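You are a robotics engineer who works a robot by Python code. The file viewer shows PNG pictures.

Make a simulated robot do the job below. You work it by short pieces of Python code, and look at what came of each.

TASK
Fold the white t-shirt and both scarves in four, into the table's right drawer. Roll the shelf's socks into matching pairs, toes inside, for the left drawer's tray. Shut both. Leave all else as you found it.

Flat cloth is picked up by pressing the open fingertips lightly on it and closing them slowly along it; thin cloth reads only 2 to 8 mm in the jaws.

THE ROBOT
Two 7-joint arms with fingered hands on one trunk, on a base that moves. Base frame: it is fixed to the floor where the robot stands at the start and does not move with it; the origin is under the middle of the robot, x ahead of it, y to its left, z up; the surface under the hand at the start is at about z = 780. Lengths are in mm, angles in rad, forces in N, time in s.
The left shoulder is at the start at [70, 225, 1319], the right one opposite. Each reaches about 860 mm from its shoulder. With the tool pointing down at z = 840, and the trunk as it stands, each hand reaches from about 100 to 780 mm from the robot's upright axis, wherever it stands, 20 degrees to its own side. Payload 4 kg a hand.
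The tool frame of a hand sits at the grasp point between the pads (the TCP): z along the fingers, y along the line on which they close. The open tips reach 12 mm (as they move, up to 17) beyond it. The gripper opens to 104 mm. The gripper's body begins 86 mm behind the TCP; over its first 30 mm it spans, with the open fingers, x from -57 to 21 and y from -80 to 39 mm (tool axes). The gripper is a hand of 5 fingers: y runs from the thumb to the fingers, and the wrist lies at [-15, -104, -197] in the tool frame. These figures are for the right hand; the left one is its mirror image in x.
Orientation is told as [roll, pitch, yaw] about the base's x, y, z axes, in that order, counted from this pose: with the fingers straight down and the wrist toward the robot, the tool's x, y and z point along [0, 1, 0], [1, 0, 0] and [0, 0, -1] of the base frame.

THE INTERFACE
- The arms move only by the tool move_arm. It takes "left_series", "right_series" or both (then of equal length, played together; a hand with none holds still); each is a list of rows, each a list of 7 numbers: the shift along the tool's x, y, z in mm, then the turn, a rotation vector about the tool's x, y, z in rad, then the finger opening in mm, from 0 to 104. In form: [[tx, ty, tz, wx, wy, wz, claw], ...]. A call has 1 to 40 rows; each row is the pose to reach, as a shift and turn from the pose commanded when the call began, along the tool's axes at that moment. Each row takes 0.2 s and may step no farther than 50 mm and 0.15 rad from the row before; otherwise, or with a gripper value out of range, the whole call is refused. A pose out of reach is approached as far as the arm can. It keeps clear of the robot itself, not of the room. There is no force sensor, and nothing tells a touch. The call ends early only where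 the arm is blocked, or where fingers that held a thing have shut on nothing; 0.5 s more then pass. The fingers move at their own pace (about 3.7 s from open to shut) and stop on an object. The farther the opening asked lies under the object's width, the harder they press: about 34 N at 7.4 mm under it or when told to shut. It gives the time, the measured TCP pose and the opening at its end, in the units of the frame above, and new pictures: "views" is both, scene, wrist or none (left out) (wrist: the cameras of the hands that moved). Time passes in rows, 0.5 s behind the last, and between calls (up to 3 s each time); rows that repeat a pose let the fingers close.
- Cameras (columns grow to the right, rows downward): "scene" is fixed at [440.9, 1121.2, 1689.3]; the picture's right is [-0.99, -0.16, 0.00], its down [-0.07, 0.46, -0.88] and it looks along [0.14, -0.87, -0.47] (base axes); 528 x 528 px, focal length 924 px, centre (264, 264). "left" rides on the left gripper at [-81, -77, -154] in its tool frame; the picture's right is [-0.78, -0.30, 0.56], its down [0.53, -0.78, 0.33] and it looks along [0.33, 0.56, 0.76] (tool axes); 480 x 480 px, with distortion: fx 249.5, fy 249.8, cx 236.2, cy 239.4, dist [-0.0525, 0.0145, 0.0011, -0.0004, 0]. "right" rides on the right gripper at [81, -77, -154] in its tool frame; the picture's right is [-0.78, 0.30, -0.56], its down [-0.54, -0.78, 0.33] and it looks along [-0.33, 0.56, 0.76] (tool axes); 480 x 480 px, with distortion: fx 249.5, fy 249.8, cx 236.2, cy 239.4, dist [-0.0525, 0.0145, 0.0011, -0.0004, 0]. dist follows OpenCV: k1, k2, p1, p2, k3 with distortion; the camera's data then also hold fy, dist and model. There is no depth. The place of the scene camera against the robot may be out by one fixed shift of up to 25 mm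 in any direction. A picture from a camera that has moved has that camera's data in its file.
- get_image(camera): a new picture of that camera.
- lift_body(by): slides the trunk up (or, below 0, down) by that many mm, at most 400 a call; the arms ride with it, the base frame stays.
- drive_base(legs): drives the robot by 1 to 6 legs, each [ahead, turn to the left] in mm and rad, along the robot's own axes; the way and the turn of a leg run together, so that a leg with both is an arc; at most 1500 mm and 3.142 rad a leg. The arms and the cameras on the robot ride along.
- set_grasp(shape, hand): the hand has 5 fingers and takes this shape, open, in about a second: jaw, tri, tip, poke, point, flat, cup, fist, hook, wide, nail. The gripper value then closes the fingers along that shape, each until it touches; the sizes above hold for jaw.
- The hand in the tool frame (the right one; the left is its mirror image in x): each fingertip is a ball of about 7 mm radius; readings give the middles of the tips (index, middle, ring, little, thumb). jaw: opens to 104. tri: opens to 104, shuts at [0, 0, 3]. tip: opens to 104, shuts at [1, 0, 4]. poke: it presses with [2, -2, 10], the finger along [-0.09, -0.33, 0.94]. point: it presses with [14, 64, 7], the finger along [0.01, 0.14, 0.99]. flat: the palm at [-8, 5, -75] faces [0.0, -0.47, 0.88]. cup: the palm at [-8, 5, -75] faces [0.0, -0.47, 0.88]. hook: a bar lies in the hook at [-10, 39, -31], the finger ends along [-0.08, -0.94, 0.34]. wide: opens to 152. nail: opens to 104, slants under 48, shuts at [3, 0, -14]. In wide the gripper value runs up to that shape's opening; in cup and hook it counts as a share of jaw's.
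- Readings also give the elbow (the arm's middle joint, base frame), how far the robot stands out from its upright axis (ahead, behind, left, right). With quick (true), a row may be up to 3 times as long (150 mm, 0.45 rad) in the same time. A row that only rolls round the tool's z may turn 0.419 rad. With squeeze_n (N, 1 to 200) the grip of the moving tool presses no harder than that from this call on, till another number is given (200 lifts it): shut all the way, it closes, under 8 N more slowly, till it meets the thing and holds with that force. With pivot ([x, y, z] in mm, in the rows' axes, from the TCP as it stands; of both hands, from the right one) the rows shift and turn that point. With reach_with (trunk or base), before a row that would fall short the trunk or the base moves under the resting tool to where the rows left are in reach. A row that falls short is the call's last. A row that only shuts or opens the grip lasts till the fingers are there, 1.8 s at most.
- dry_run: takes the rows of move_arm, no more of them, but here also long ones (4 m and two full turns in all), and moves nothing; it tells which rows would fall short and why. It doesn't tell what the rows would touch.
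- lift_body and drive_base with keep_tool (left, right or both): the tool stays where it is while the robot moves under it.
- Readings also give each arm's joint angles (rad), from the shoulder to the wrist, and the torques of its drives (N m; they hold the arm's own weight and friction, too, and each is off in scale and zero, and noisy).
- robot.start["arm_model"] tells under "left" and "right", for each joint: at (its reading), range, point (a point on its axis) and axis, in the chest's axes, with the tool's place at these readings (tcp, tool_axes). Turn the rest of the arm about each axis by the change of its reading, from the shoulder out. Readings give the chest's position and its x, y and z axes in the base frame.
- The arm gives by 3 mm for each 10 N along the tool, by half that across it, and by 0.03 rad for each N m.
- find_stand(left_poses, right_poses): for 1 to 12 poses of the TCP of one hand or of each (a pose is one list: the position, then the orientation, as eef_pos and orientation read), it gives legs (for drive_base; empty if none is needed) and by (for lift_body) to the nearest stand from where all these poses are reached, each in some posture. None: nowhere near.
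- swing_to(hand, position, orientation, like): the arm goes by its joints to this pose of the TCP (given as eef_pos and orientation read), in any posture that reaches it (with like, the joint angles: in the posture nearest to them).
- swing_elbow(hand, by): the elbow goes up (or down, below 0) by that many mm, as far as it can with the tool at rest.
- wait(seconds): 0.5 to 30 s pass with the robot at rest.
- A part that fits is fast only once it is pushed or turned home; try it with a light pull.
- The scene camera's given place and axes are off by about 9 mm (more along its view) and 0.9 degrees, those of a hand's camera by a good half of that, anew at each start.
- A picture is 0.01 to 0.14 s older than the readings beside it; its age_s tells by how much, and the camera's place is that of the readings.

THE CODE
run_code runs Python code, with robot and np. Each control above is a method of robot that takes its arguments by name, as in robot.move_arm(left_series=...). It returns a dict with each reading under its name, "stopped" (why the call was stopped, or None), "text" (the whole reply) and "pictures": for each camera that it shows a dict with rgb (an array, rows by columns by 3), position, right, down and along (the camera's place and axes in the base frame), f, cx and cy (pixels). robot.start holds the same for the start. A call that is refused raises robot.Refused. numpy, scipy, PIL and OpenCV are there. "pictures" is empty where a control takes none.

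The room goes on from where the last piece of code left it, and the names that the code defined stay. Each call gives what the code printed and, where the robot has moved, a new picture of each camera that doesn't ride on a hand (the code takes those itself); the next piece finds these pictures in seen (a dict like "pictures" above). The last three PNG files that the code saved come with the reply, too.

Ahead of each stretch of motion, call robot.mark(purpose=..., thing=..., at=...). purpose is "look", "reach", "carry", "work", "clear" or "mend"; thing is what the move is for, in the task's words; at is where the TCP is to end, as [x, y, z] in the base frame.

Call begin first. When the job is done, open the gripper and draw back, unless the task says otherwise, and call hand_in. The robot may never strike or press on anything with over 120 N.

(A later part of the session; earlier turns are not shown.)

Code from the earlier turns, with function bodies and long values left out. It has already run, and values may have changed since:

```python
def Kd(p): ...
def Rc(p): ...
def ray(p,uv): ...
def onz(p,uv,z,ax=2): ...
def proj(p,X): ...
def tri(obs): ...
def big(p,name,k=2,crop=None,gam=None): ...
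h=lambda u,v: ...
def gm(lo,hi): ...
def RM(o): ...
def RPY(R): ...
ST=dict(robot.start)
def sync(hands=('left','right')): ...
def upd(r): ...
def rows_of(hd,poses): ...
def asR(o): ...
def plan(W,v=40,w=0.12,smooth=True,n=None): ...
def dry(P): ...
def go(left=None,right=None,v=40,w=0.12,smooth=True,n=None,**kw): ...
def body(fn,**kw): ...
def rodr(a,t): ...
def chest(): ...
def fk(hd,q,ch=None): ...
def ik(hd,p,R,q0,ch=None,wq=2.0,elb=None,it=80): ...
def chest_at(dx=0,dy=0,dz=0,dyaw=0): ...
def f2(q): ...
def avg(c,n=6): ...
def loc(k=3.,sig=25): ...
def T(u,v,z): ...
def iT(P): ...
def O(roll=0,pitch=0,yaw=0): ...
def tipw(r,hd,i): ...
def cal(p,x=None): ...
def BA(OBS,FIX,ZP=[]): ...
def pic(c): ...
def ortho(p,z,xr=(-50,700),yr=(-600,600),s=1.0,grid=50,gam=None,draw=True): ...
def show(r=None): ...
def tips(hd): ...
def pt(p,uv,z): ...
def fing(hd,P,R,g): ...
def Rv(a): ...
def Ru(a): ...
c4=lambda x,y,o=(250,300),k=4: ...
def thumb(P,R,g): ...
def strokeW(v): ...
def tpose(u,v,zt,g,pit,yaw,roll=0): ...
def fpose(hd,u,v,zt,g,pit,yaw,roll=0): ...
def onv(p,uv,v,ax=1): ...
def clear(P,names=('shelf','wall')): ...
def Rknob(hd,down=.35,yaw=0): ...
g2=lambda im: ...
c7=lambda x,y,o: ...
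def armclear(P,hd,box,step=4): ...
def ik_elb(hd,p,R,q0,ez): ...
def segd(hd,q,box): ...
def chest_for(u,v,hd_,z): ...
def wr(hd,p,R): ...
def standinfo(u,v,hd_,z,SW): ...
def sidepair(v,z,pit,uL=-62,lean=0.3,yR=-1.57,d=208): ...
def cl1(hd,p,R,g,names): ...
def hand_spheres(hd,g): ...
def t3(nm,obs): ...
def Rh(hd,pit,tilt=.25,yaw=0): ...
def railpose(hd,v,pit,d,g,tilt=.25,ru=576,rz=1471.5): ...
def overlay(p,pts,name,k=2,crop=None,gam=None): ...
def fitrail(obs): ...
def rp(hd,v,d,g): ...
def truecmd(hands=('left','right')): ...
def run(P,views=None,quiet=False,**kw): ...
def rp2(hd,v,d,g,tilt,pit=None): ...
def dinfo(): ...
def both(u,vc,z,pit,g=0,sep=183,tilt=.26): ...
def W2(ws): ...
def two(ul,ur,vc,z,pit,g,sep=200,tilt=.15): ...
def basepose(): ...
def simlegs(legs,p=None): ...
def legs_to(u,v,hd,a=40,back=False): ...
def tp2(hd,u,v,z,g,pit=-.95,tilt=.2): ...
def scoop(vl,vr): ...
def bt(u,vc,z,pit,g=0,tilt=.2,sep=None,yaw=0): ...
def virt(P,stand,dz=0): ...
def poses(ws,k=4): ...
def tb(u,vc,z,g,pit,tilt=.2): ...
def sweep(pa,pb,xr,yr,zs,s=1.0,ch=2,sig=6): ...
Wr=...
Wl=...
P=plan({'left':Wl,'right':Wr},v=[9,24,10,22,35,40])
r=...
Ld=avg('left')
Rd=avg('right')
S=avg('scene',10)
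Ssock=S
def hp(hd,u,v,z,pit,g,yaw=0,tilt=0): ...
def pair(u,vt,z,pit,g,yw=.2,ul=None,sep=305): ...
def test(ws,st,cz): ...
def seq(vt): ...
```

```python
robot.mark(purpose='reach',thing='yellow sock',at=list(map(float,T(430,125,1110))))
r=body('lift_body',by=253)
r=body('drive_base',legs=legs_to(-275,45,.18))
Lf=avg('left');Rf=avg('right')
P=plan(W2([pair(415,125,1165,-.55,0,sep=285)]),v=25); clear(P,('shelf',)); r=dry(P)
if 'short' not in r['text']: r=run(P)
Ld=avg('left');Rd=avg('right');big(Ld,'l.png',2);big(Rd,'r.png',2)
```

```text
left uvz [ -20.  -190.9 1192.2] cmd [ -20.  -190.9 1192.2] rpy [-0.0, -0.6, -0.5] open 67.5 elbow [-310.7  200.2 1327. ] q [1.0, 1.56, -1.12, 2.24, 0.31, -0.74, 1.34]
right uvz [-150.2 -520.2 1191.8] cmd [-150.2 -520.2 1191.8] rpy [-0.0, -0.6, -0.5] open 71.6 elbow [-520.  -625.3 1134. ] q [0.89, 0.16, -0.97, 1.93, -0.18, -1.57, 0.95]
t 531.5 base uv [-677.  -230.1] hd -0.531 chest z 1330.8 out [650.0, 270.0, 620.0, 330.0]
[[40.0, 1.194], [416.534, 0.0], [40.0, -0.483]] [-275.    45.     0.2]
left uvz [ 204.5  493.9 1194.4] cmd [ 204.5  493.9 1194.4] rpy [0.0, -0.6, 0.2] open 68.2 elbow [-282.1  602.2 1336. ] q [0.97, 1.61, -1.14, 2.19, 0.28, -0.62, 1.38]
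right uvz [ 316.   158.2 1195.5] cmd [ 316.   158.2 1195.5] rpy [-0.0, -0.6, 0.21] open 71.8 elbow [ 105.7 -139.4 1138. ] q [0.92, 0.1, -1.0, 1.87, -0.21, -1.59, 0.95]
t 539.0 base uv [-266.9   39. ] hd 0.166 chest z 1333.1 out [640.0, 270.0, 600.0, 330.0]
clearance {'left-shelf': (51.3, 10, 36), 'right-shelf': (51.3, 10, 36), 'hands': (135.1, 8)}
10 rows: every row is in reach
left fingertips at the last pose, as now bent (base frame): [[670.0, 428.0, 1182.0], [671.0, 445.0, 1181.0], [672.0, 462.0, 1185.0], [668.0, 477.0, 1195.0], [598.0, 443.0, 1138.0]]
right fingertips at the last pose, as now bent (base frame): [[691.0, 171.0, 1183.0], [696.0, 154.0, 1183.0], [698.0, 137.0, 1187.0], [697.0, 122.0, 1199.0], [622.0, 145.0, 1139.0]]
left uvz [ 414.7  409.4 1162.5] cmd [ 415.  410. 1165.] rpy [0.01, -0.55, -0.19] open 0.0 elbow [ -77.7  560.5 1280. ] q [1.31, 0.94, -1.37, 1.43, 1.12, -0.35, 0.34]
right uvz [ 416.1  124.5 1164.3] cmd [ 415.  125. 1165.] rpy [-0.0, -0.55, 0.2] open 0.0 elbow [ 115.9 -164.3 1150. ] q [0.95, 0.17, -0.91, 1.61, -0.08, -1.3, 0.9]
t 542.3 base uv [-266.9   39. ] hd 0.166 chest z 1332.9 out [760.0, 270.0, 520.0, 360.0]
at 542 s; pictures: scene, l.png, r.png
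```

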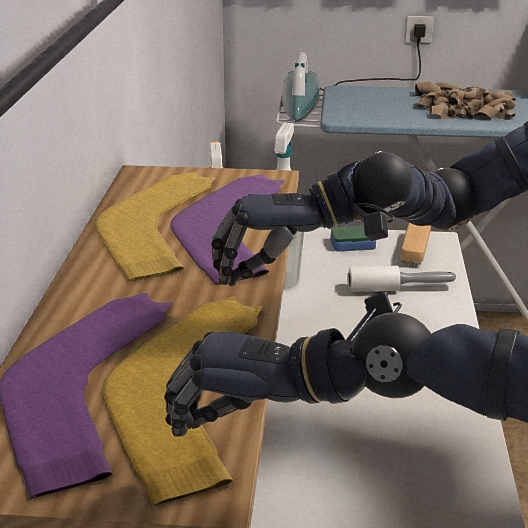

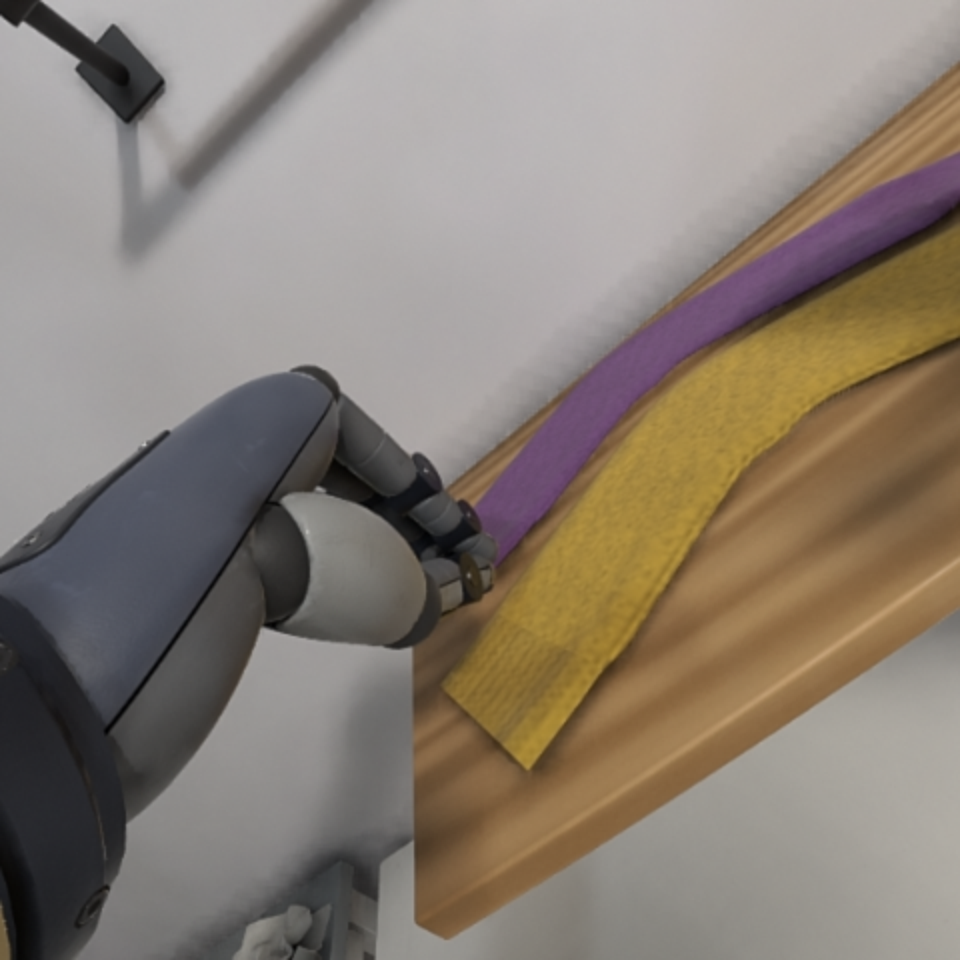

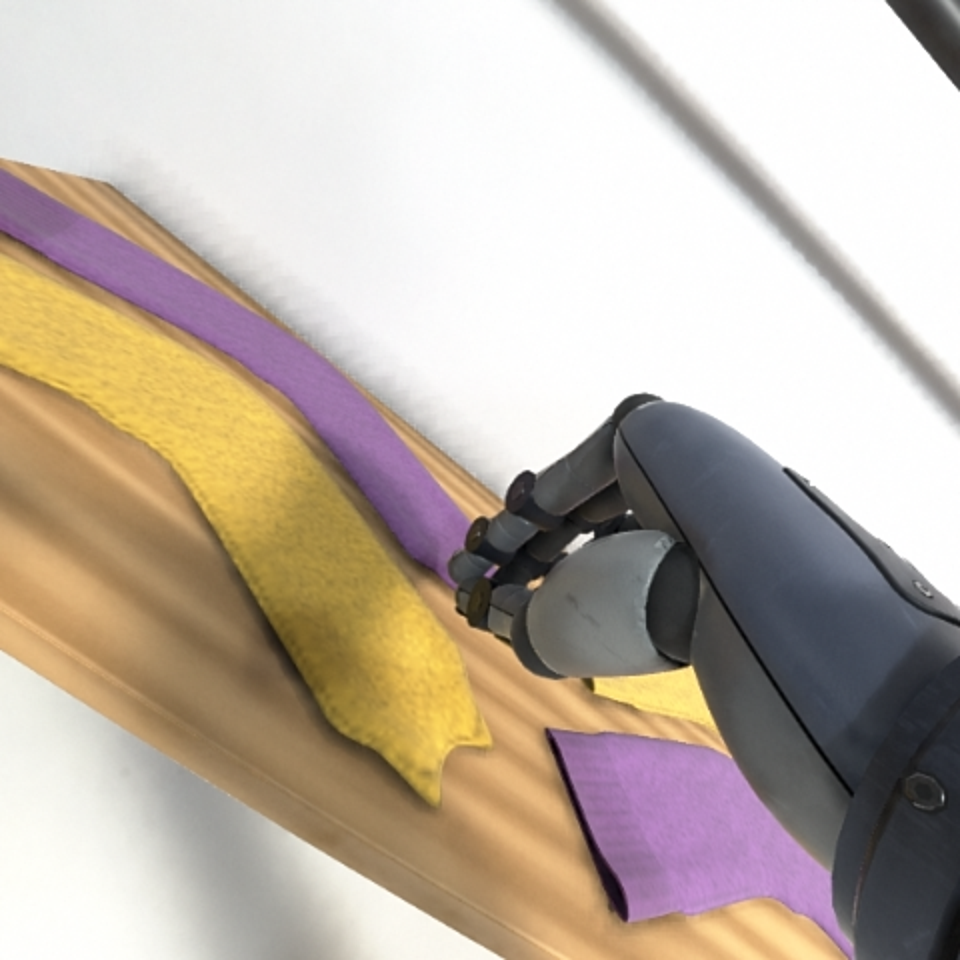

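```python
S=Ssock
t3('toe tip',[(Rd,(437,805)),(S,(524,612))]); t3('toe tip2',[(Rd,(491,745)),(S,(468,594))]); t3('cuff inner',[(Ld,(528,770)),(S,(466,960.5))]); t3('cuff outer',[(Ld,(443,687)),(S,(307,1012))])
zs=np.arange(1090,1110,1.)
for a,b,xr,yr in ((Rd,Rf,(358,420),(190,330)),(Rd,Rf,(400,470),(100,180)),(Ld,Lf,(358,420),(200,340)),(Ld,Rd,(358,430),(230,310))):
    c=sweep(a,b,xr,yr,zs,ch=1,sig=5); print(zs[c.argmax()],c.round(2))
for z in (1095,1098): print([pt(Ld,h(*a),z).round(1) for a in ((416,922),(700,735),(950,568))],[pt(Rd,h(*a),z).round(1) for a in ((5,612),(300,785),(600,958))])
ortho(Rd,1100,xr=(330,520),yr=(-60,330),s=2).save('or.png');ortho(Ld,1100,xr=(330,520),yr=(180,520),s=2).save('ol.png')
```

```text
toe tip [ 377.3   84.9 1101.9] [0.3, 0.3]
toe tip2 [ 416.8   63.5 1101.8] [0.6, 0.6]
cuff inner [ 372.9  431.7 1105.2] [0.6, 0.6]
cuff outer [ 443.9  470.2 1101.1] [1.0, 1.0]
1100.0 [ 0.   0.   0.1  0.1  0.1  0.1  0.1  0.1  0.2  0.2  0.2  0.2  0.2  0.1  0.1  0.  -0.  -0.  -0.1 -0.1]
1098.0 [0.  0.1 0.1 0.2 0.2 0.3 0.4 0.4 0.4 0.4 0.4 0.3 0.3 0.2 0.2 0.2 0.2 0.2 0.1 0.1]
1100.0 [-0.1 -0.1 -0.1 -0.1 -0.   0.   0.   0.   0.   0.1  0.1  0.1  0.   0.   0.  -0.  -0.  -0.1 -0.1 -0.2]
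1103.0 [0.  0.  0.1 0.1 0.  0.  0.  0.1 0.1 0.1 0.1 0.1 0.1 0.1 0.1 0.1 0.1 0.1 0.1 0.1]
[array([ 354.1,  494.1, 1095. ]), array([ 356.1,  375.6, 1095. ]), array([ 355.5,  289.7, 1095. ])] [array([ 355.7,  236. , 1095. ]), array([ 361.3,  133.3, 1095. ]), array([ 365.8,   -3.8, 1095. ])]
[array([ 352.1,  491.4, 1098. ]), array([ 354. ,  375.2, 1098. ]), array([ 353.4,  291. , 1098. ])] [array([ 353.8,  234.9, 1098. ]), array([ 359.4,  134.1, 1098. ]), array([ 363.8,   -0.5, 1098. ])]
at 542 s; pictures: or.png, ol.png
```

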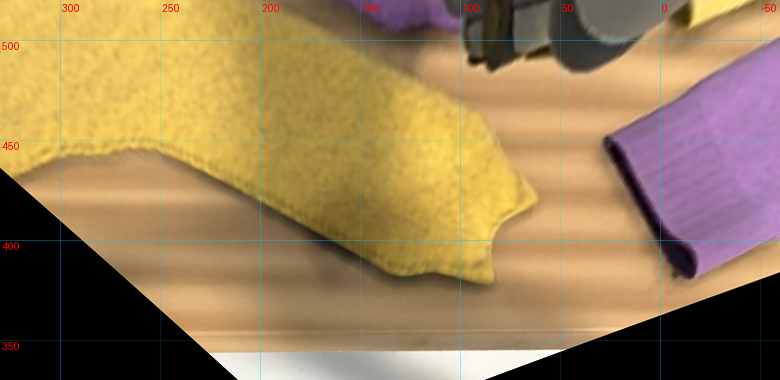

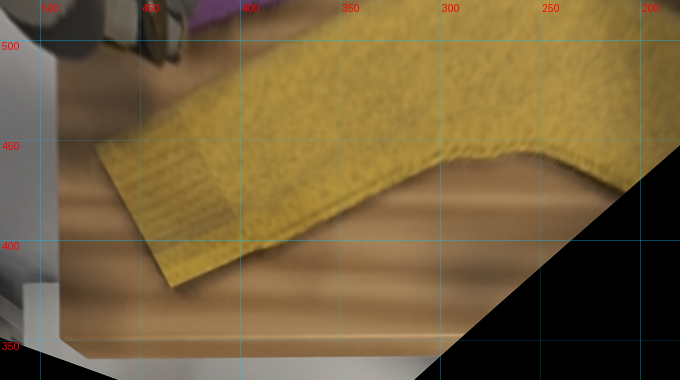

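```python
SZ=1097.5; SU=354
def th(hd,u,v,z,g,pit,yaw=0,tilt=0):
    R=Rh(hd,pit,tilt,yaw); return (thumb(T(u,v,z),R,g),R,g)
def tpair(u,vt,vcuff,z,g,pit,yw=.2,ul=None): return {'left':th('left',u if ul is None else ul,vcuff,z,g,pit,-yw),'right':th('right',u,vt,z,g,pit,yw)}
def slide_rows(u0,dv):
    zc=SZ+2.2+7-3.5; vt=125+dv; vk=408+dv
    ws=[tpair(u0,vt,vk,1128,0,-.55),tpair(u0,vt,vk,zc,0,-.55),tpair(u0,vt,vk,zc,0,-.55),tpair(375,vt,vk,zc,0,-.55),tpair(375,vt,vk,zc,0,-.55),tpair(370,vt,vk,1125,10,-.58),
        tpair(305,110+dv,414+dv,1118,45,-.8),tpair(292,108+dv,416+dv,1072,66,-.95)]
    return plan(W2(ws),v=[14,8,8,12,8,10,16,14],w=.1,n=[0,0,1,0,1,0,0,0])
robot.mark(purpose='work',thing='yellow sock',at=list(map(float,T(380,125,1110))))
P=slide_rows(430,0); clear(P,('shelf',)); r=dry(P); armclear(P,'right','shelf')
if 'short' not in r['text']: r=run(P)
Ld=avg('left');Rd=avg('right');big(Ld,'l.png',2);big(Rd,'r.png',2);S=avg('scene');big(S,'s.png',4,crop=(100,280,390,528))
```

```text
clearance {'left-shelf': (-3.6, 12, 36), 'right-shelf': (-3.6, 12, 36), 'hands': (131.9, 14)}
21 rows: every row is in reach
left fingertips at the last pose, as now bent (base frame): [[536.0, 429.0, 1106.0], [536.0, 444.0, 1105.0], [537.0, 460.0, 1109.0], [529.0, 477.0, 1117.0], [531.0, 434.0, 1102.0]]
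right fingertips at the last pose, as now bent (base frame): [[559.0, 141.0, 1107.0], [563.0, 125.0, 1107.0], [566.0, 108.0, 1109.0], [560.0, 92.0, 1118.0], [554.0, 134.0, 1101.0]]
arm axis to shelf 166 last q [0.62, 0.32, -1.17, 1.9, -0.8, -1.24, 1.3]
left uvz [ 312.4  410.6 1105.4] cmd [ 312.6  411.8 1107.1] rpy [0.0, -0.95, -0.2] open 64.4 elbow [-212.9  536.7 1130. ] q [0.23, 0.9, -0.38, 1.73, 0.04, 0.01, 0.89]
right uvz [ 313.5  110.2 1107.4] cmd [ 312.6  112.2 1107.1] rpy [-0.0, -0.95, 0.21] open 66.1 elbow [  31.3 -221.  1067. ] q [0.57, 0.31, -1.11, 1.9, -0.82, -1.2, 1.26]
t 547.6 base uv [-266.9   38.9] hd 0.166 chest z 1332.6 out [680.0, 270.0, 530.0, 400.0]
at 548 s; pictures: scene, l.png, r.png, s.png
```

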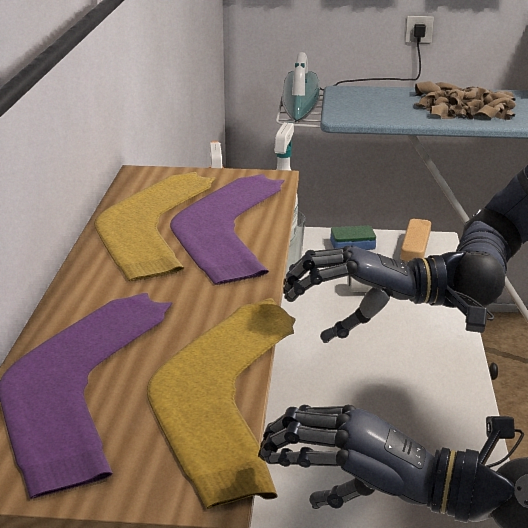

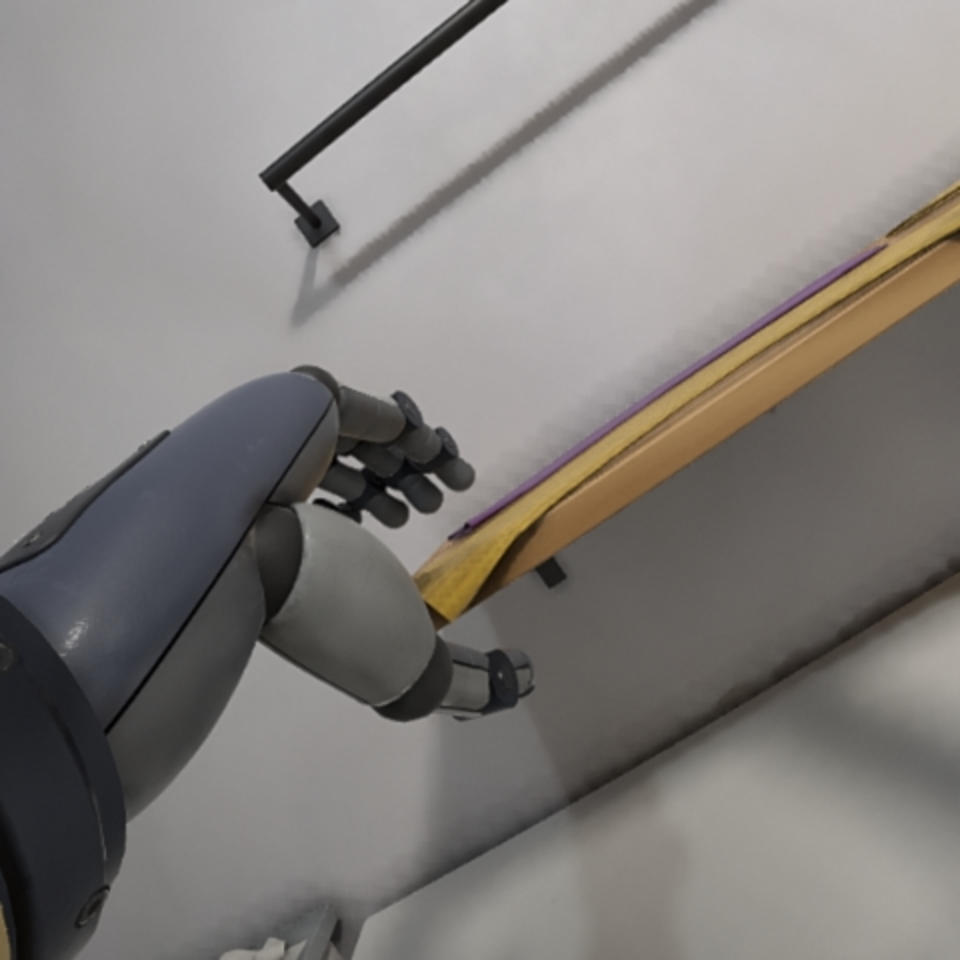

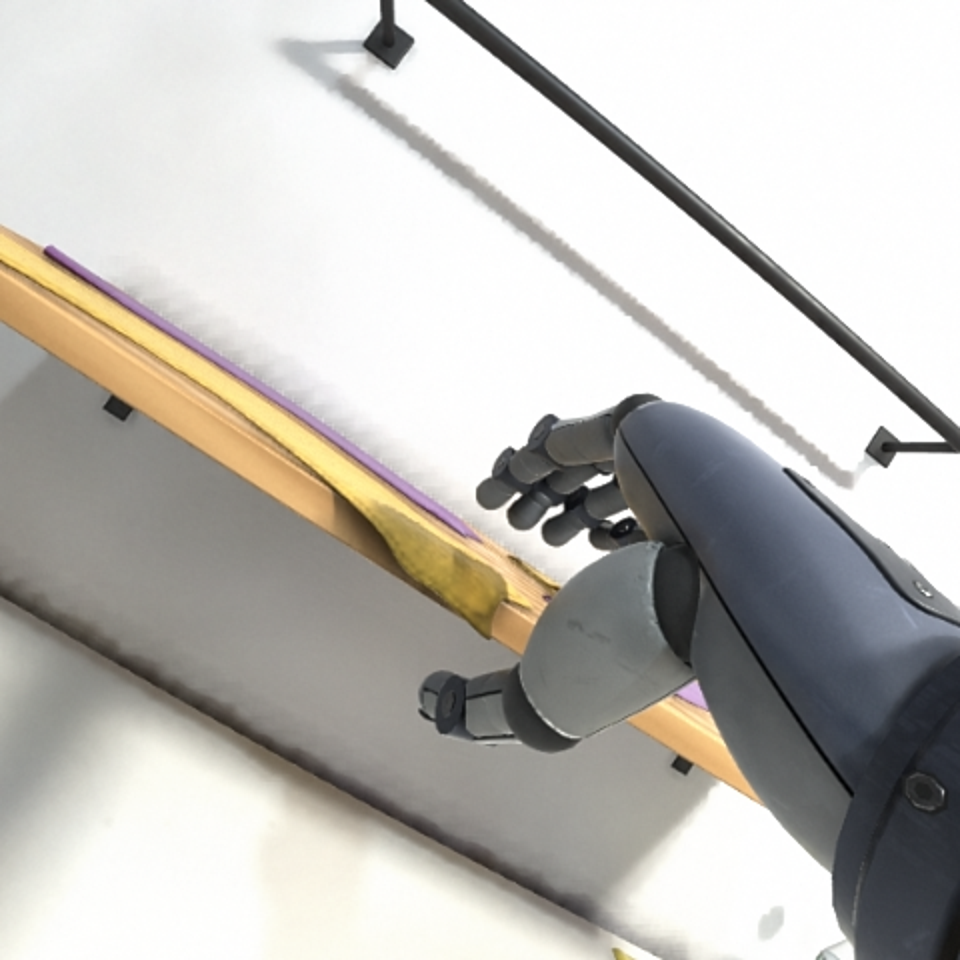

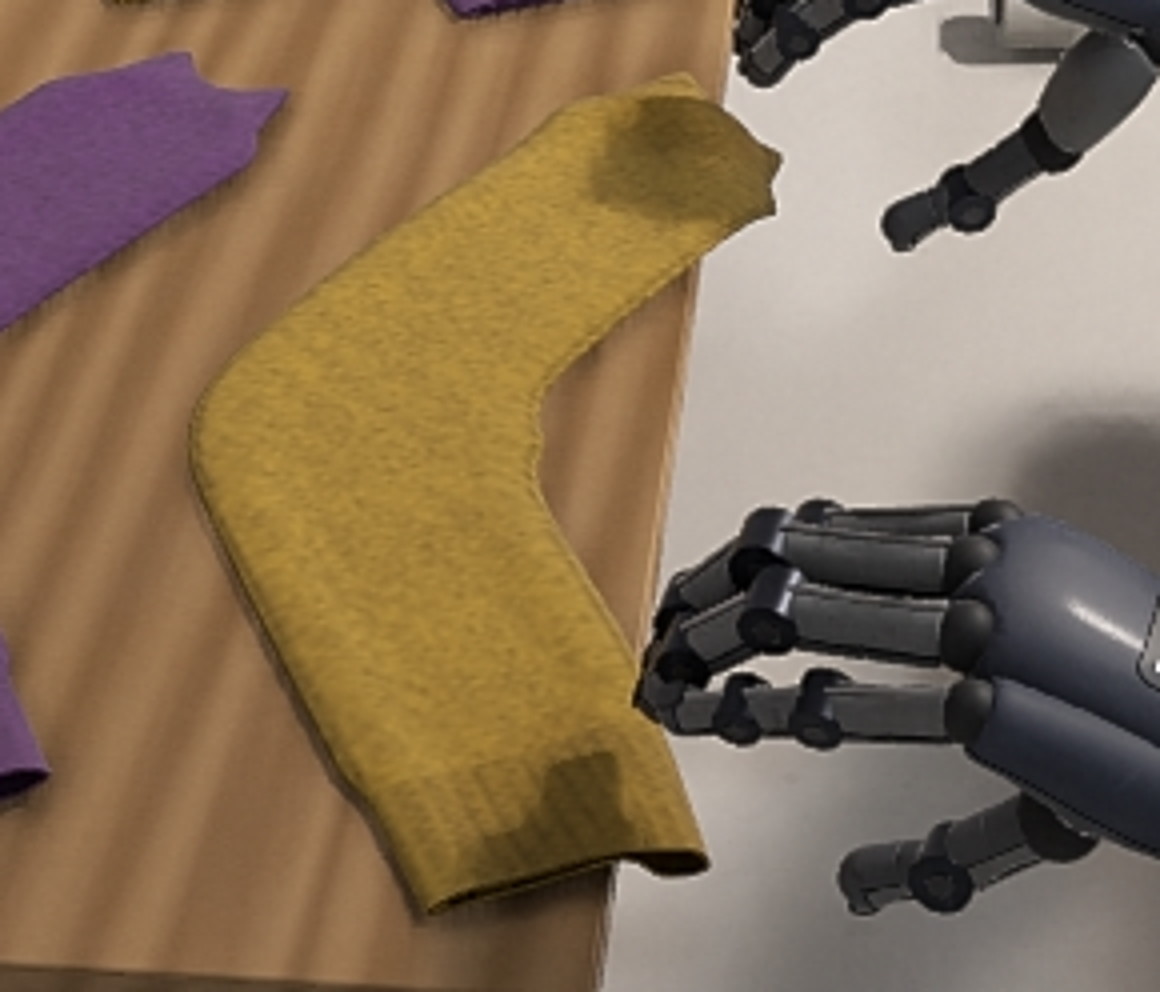

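```python
t3('toe tip',[(Rd,(489,639)),(S,(200+781/2,560+157/2))]); t3('toe side',[(Rd,(395,560)),(S,(200+775/2,560+212/2))]); t3('cuff',[(Ld,(451,621)),(S,(200+709/2,560+866/2))])
def scoop_rows(vt,vk):
    ws=[tpair(318,vt,vk,1062,66,-.95),tpair(SU-9,vt,vk,1061,66,-.95),tpair(SU-9,vt,vk,1088,40,-.95),tpair(SU-7,vt,vk,1103,16,-.95),tpair(SU-6,vt,vk,1105,0,-.95),tpair(SU-6,vt,vk,1105,0,-.95)]
    return plan(W2(ws),v=[12,10,7,5,5,5],n=[0,0,5,5,4,2])
robot.mark(purpose='reach',thing='yellow sock',at=list(map(float,T(350,110,1112))))
P=scoop_rows(110,416); clear(P,('shelf',)); r=dry(P)
if 'short' not in r['text']: r=run(P,squeeze_n=25)
Ld=avg('left');Rd=avg('right');big(Ld,'l.png',2);big(Rd,'r.png',2);S=avg('scene');big(S,'s.png',4,crop=(100,280,390,528))
```

```text
toe tip [ 333.2   85.8 1086.3] [1.7, 1.7]
toe side [ 332.2  136.9 1094.6] [0.0, 0.0]
cuff [ 329.7  431.3 1086.9] [1.0, 1.0]
clearance {'left-shelf': (0.2, 14, 36), 'right-shelf': (0.2, 14, 36), 'hands': (158.2, 4)}
22 rows: every row is in reach
left fingertips at the last pose, as now bent (base frame): [[593.0, 430.0, 1142.0], [595.0, 447.0, 1142.0], [595.0, 464.0, 1145.0], [587.0, 480.0, 1154.0], [546.0, 442.0, 1077.0]]
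right fingertips at the last pose, as now bent (base frame): [[616.0, 148.0, 1143.0], [621.0, 132.0, 1143.0], [623.0, 115.0, 1145.0], [618.0, 98.0, 1154.0], [572.0, 129.0, 1078.0]]
left uvz [ 348.3  414.4 1111.4] cmd [ 349.8  415.6 1113.3] rpy [0.0, -0.95, -0.2] open 3.0 elbow [-177.7  537.  1138. ] q [0.4, 0.89, -0.51, 1.61, 0.07, 0.03, 0.9]
right uvz [ 350.5  108.6 1113.3] cmd [ 349.8  110.4 1113.3] rpy [-0.0, -0.95, 0.21] open 3.2 elbow [  45.5 -217.1 1077. ] q [0.63, 0.3, -1.07, 1.82, -0.76, -1.13, 1.27]
t 554.1 base uv [-266.9   38.9] hd 0.166 chest z 1332.7 out [690.0, 270.0, 530.0, 400.0]
at 554 s; pictures: scene, l.png, r.png, s.png
```

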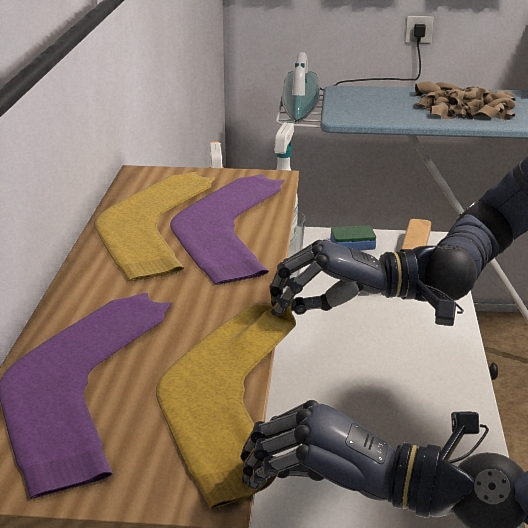

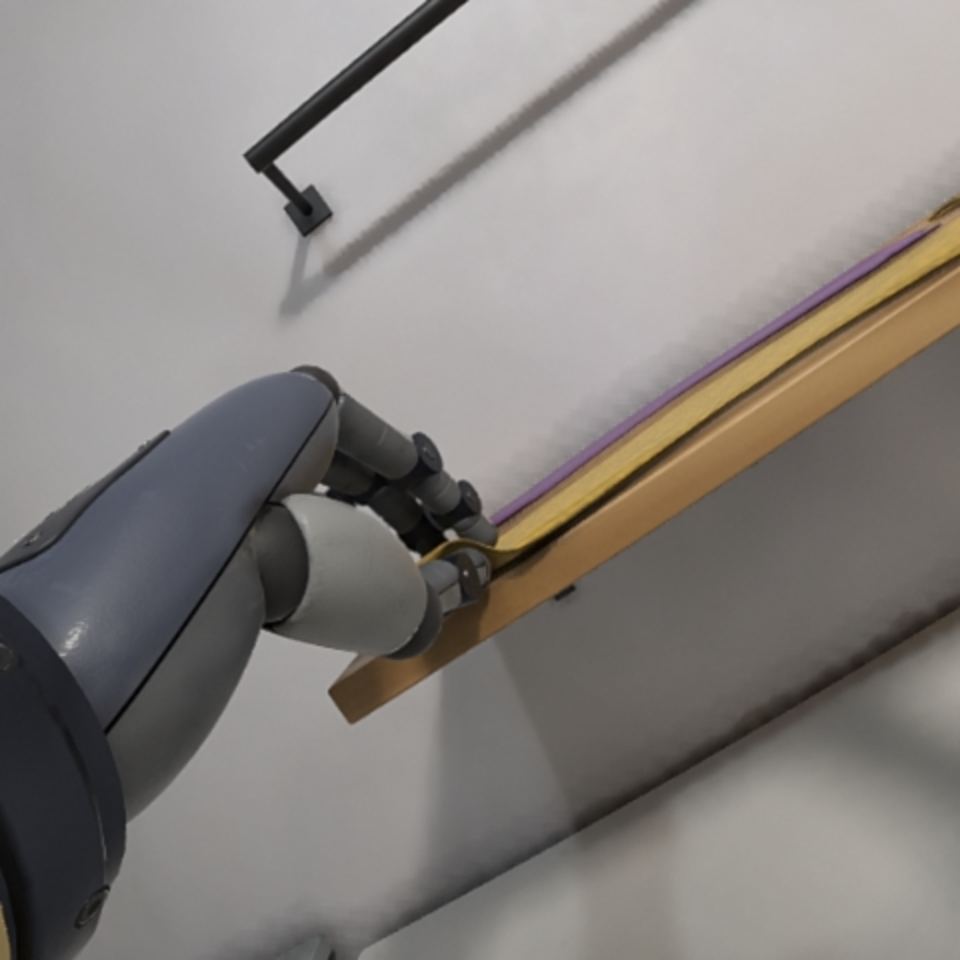

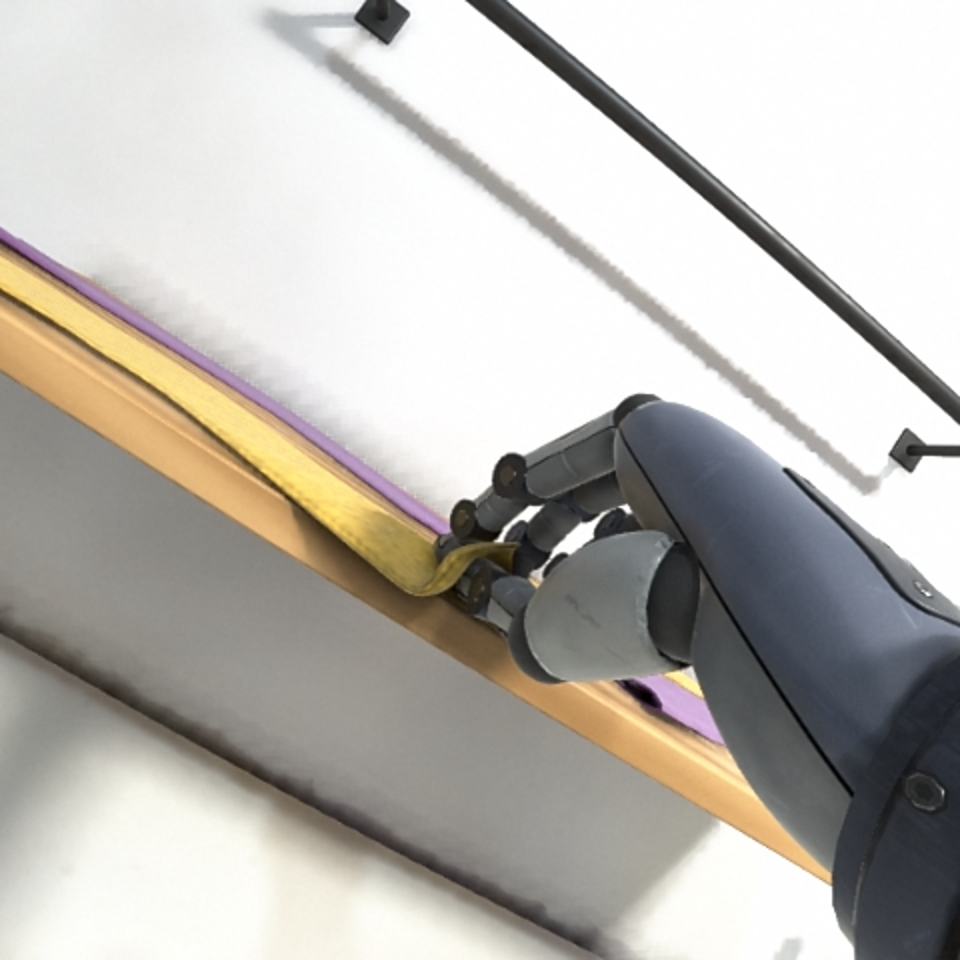

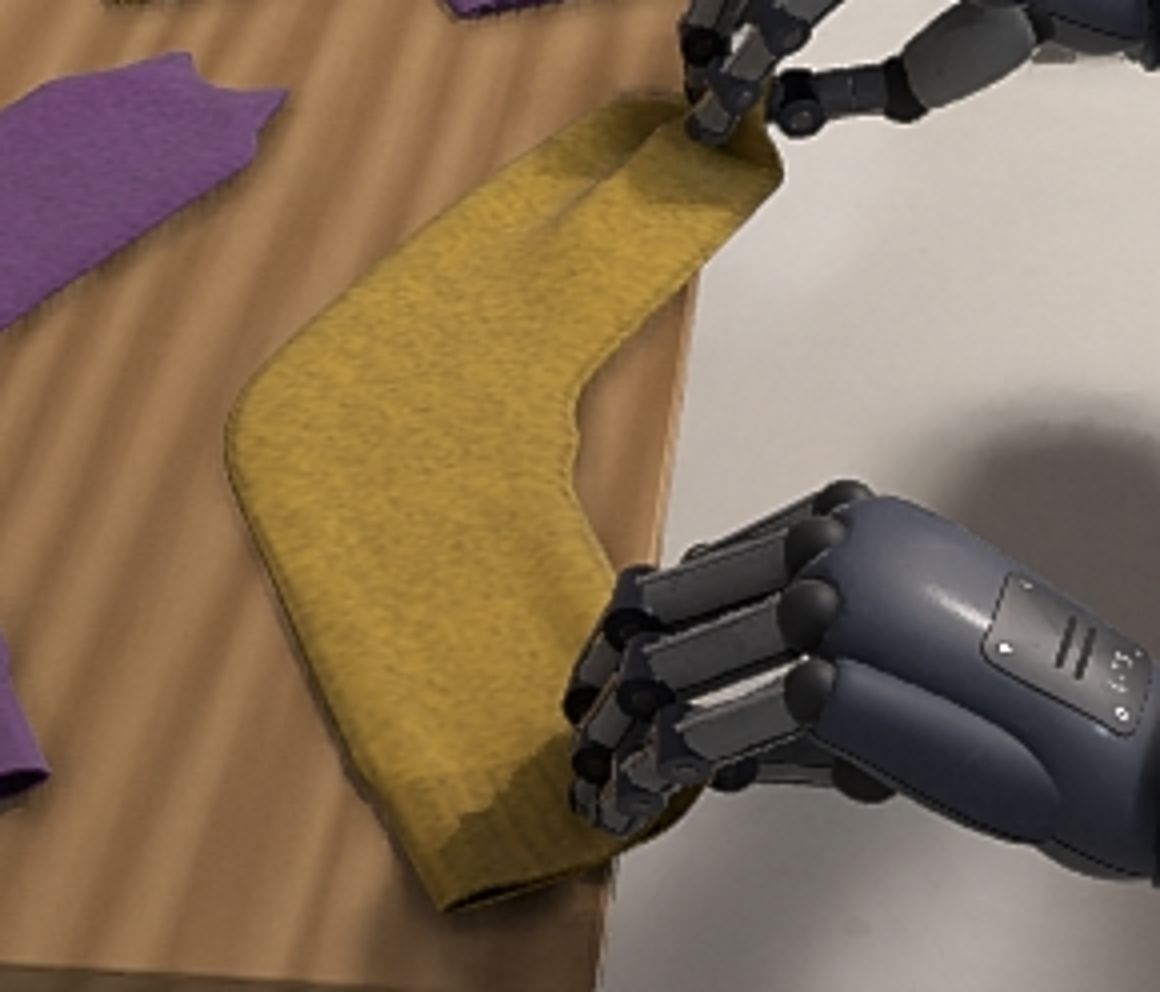

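```python
def lay_rows(vt,vk,uf=135,zf=797,u0=305):
    ws=[tpair(315,vt,vk,1140,0,-.8),tpair(255,vt,vk,1135,0,-.65),tpair(265,vt,vk,1030,0,-.6),tpair(u0,vt,vk,945,0,-.6),tpair(u0-30,vt,vk,905,0,-.6),tpair(uf+45,vt,vk,828,0,-.65),tpair(uf,vt,vk,zf,0,-.7)]
    return ws
robot.mark(purpose='carry',thing='yellow sock',at=list(map(float,T(140,110,805))))
P=plan(W2(lay_rows(110,416)),v=[14,20,28,22,14,16,10],w=.1); clear(P,('shelf','table')); r=dry(P); armclear(P,'right','table');armclear(P,'left','table')
if 'short' not in r['text']: r=run(P)
Ld=avg('left');Rd=avg('right');big(Ld,'l.png',2);big(Rd,'r.png',2)
```

```text
clearance {'left-shelf': (17.1, 1, 36), 'left-table': (8.1, 32, 36), 'right-shelf': (17.1, 1, 36), 'right-table': (8.1, 32, 36), 'hands': (157.2, 13)}
32 rows: every row is in reach
left fingertips at the last pose, as now bent (base frame): [[366.0, 418.0, 807.0], [365.0, 435.0, 806.0], [363.0, 452.0, 805.0], [358.0, 466.0, 816.0], [355.0, 426.0, 802.0]]
right fingertips at the last pose, as now bent (base frame): [[386.0, 135.0, 805.0], [391.0, 112.0, 806.0], [392.0, 93.0, 806.0], [391.0, 78.0, 817.0], [381.0, 123.0, 805.0]]
arm axis to table 133 last q [0.21, 0.23, -1.36, 1.45, -1.14, -1.2, 1.77]
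arm axis to table 133 last q [-0.17, 0.7, -0.37, 1.36, 0.09, 0.37, 0.53]
left uvz [137.3 415.  804.1] cmd [138.8 415.2 804.5] rpy [0.0, -0.7, -0.2] open 1.7 elbow [-312.7  450.  1061. ] q [-0.24, 0.61, -0.24, 1.32, -0.12, 0.46, 0.64]
right uvz [140.2 109.8 804. ] cmd [138.8 110.8 804.5] rpy [0.0, -0.7, 0.2] open 0.0 elbow [-103.3 -210.8 1008. ] q [0.14, 0.21, -1.34, 1.4, -1.25, -1.19, 1.83]
t 561.2 base uv [-266.9   38.9] hd 0.166 chest z 1332.7 out [490.0, 270.0, 460.0, 370.0]
at 561 s; pictures: scene, l.png, r.png
```

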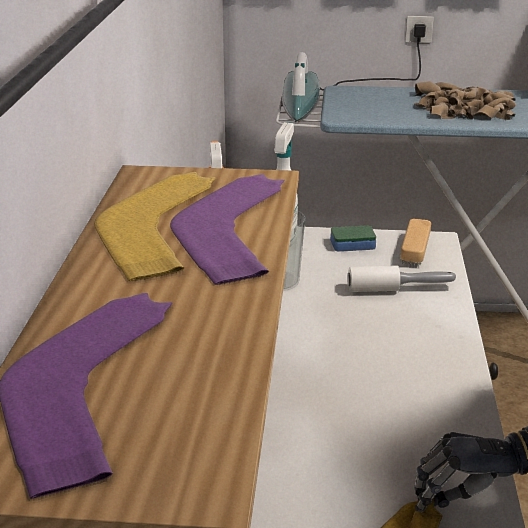

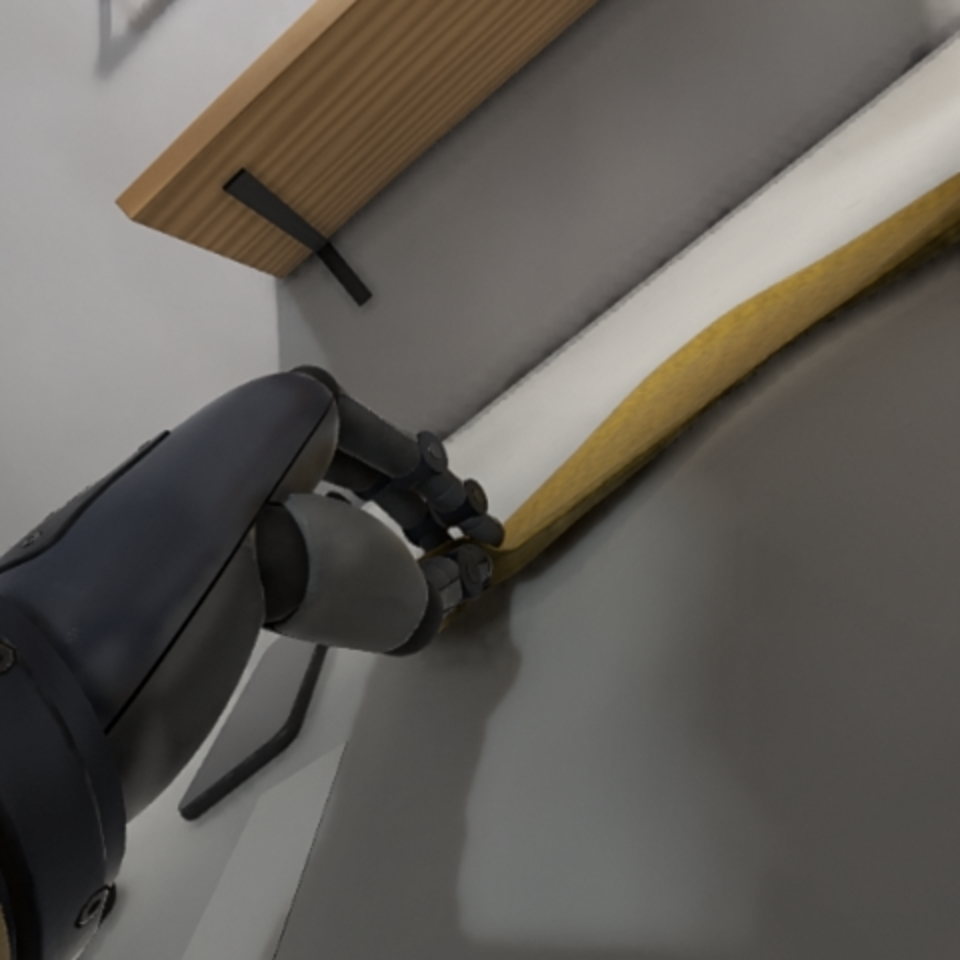

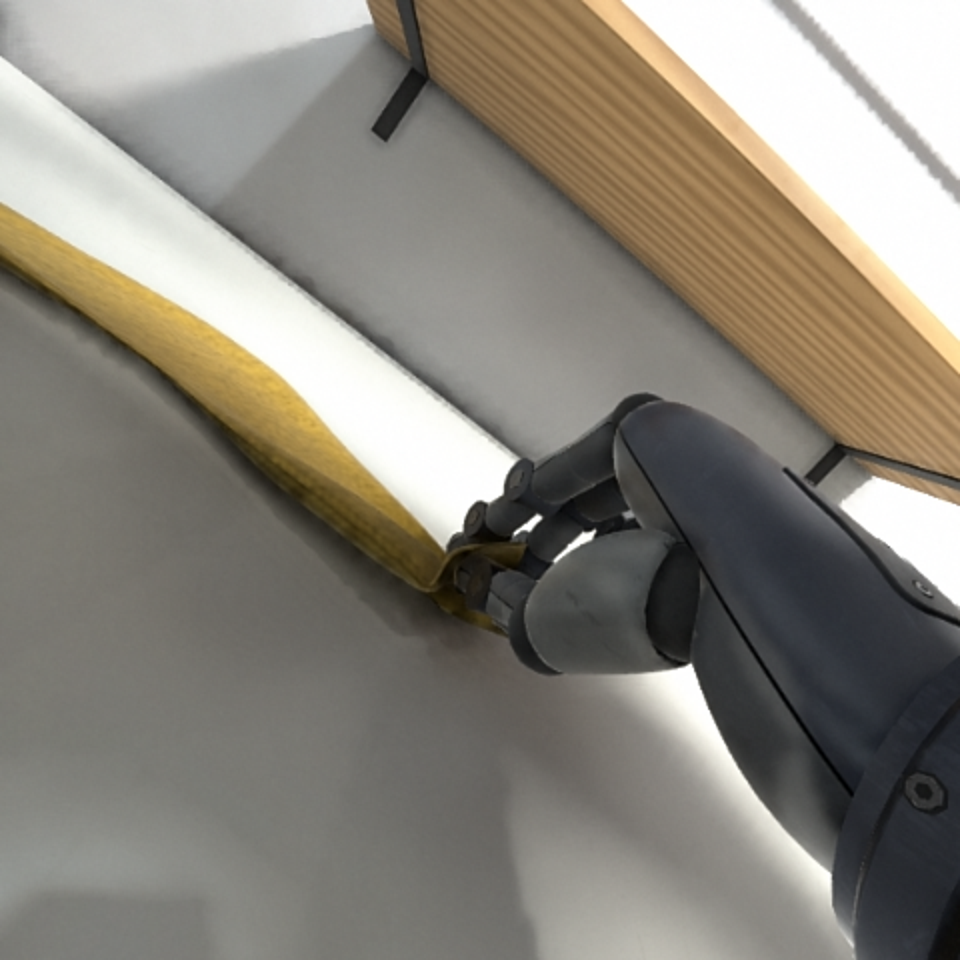

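```python
def release_rows(vt,vk,uf=135,zf=797):
    return [tpair(uf-8,vt,vk,zf-5,22,-.7),tpair(uf-38,vt,vk,zf-6,44,-.62),tpair(uf-42,vt,vk,zf+35,44,-.5),tpair(uf+10,vt+5,vk-8,930,20,-.35)]
robot.mark(purpose='clear',thing='yellow sock',at=list(map(float,T(150,115,940))))
P=plan(W2(release_rows(110,416)),v=[8,9,14,28],w=.1,n=[4,4,0,0]); clear(P,('shelf','table')); r=dry(P)
if 'short' not in r['text']: r=run(P)
Ld=avg('left');Rd=avg('right');
ortho(Ld,783,xr=(40,340),yr=(30,560),s=1.8).save('ol.png');ortho(Rd,783,xr=(40,340),yr=(30,560),s=1.8).save('or.png')
```

```text
clearance {'left-shelf': (179.0, 15, 35), 'left-table': (1.5, 7, 36), 'right-shelf': (179.0, 15, 35), 'right-table': (1.5, 7, 36), 'hands': (129.8, 15)}
15 rows: every row is in reach
left fingertips at the last pose, as now bent (base frame): [[388.0, 405.0, 937.0], [389.0, 424.0, 937.0], [385.0, 443.0, 938.0], [384.0, 458.0, 951.0], [378.0, 415.0, 938.0]]
right fingertips at the last pose, as now bent (base frame): [[412.0, 141.0, 937.0], [408.0, 119.0, 937.0], [411.0, 102.0, 939.0], [412.0, 87.0, 950.0], [404.0, 133.0, 939.0]]
left uvz [159.5 404.  938.4] cmd [160.3 404.9 939.2] rpy [0.01, -0.35, -0.2] open 20.7 elbow [-270.   576.2 1201. ] q [-0.01, 1.2, -0.59, 1.93, 0.23, -0.27, 0.86]
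right uvz [162.1 116.2 937.9] cmd [160.3 118.1 939.2] rpy [0.0, -0.35, 0.2] open 19.6 elbow [ -60.8 -206.  1018. ] q [0.26, 0.22, -1.15, 1.95, -0.57, -1.43, 1.11]
t 566.7 base uv [-266.9   38.9] hd 0.166 chest z 1333.1 out [530.0, 270.0, 580.0, 370.0]
at 567 s; pictures: scene, ol.png, or.png
```

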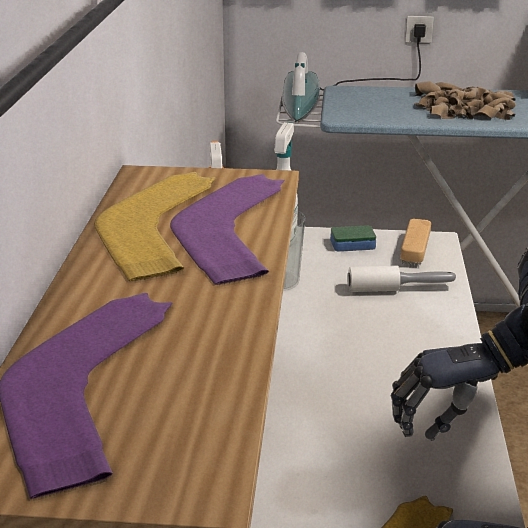

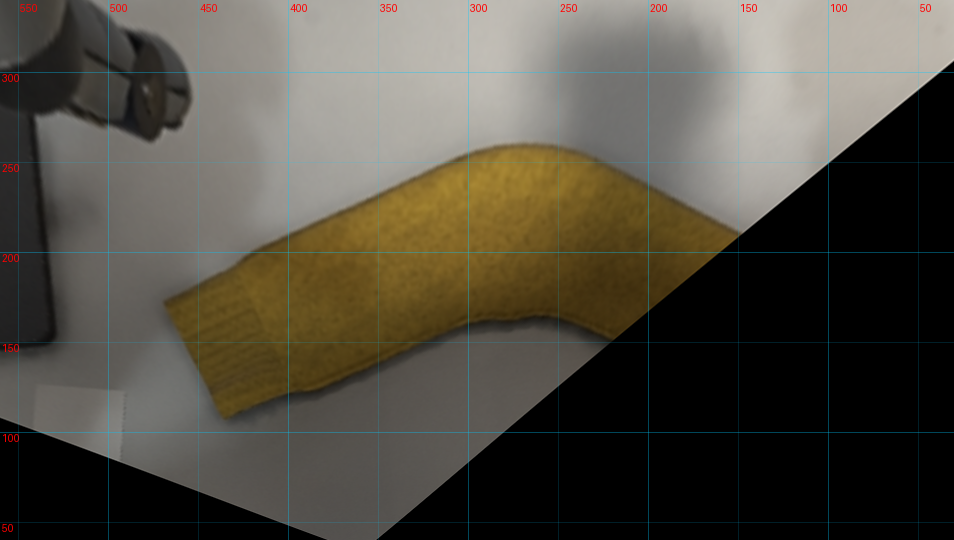

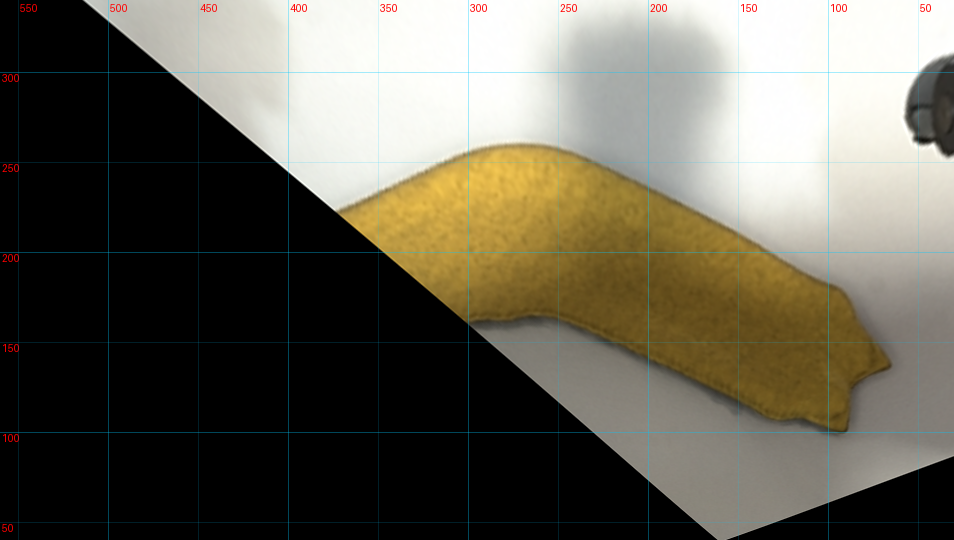

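```python
def slide_rows2(u0,dv,pre,pit=-.55):
    zc=SZ+2.2+7-3.5; vt=125+dv; vk=408+dv
    ws=pre+[tpair(u0,vt,vk,1128,0,pit),tpair(u0,vt,vk,zc,0,pit),tpair(u0,vt,vk,zc,0,pit),tpair(375,vt,vk,zc,0,-.55),tpair(375,vt,vk,zc,0,-.55),tpair(370,vt,vk,1125,10,-.58),
        tpair(305,110+dv,414+dv,1118,45,-.8),tpair(292,108+dv,416+dv,1072,66,-.95)]
    return plan(W2(ws),v=[38]*len(pre)+[28,8,8,15,8,10,16,14],w=.1,n=[0]*len(pre)+[0,0,1,0,1,0,0,0])
robot.mark(purpose='reach',thing='purple sock',at=list(map(float,T(555,125,1110))))
P=slide_rows2(549,0,[tpair(240,120,405,1110,0,-.5),tpair(380,125,408,1165,0,-.6)],pit=-.65); clear(P,('shelf','wall')); r=dry(P); armclear(P,'right','shelf');armclear(P,'left','shelf')
if 'short' not in r['text']: r=run(P)
Ld=avg('left');Rd=avg('right');big(Ld,'l.png',2);big(Rd,'r.png',2);S=avg('scene');big(S,'s.png',4,crop=(100,280,390,528))
```

```text
clearance {'left-shelf': (-3.7, 29, 36), 'left-wall': (103.0, 16, 18), 'right-shelf': (-3.7, 29, 36), 'right-wall': (103.0, 16, 18), 'hands': (130.4, 1)}
41 rows: every row is in reach
left fingertips at the last pose, as now bent (base frame): [[543.0, 425.0, 1117.0], [545.0, 442.0, 1117.0], [545.0, 459.0, 1120.0], [538.0, 474.0, 1129.0], [523.0, 434.0, 1089.0]]
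right fingertips at the last pose, as now bent (base frame): [[566.0, 143.0, 1118.0], [571.0, 127.0, 1118.0], [572.0, 110.0, 1120.0], [569.0, 93.0, 1130.0], [547.0, 132.0, 1090.0]]
arm axis to shelf 107 last q [0.48, 0.25, -1.02, 1.9, -0.86, -1.13, 1.19]
arm axis to shelf 109 last q [0.14, 0.61, -0.04, 1.73, 1.49, -0.32, -0.8]
left uvz [ 311.6  410.9 1106.1] cmd [ 312.6  411.8 1107.1] rpy [0.0, -0.95, -0.2] open 65.0 elbow [-213.9  536.8 1130. ] q [0.22, 0.91, -0.38, 1.73, 0.45, 0.01, 0.49]
right uvz [ 313.5  110.5 1105.5] cmd [ 312.6  112.2 1107.1] rpy [0.0, -0.95, 0.2] open 65.7 elbow [   8.1 -209.2 1049. ] q [0.49, 0.26, -1.02, 1.9, -0.86, -1.13, 1.2]
t 576.0 base uv [-266.9   38.9] hd 0.166 chest z 1332.4 out [680.0, 270.0, 530.0, 380.0]
at 576 s; pictures: scene, l.png, r.png, s.png
```

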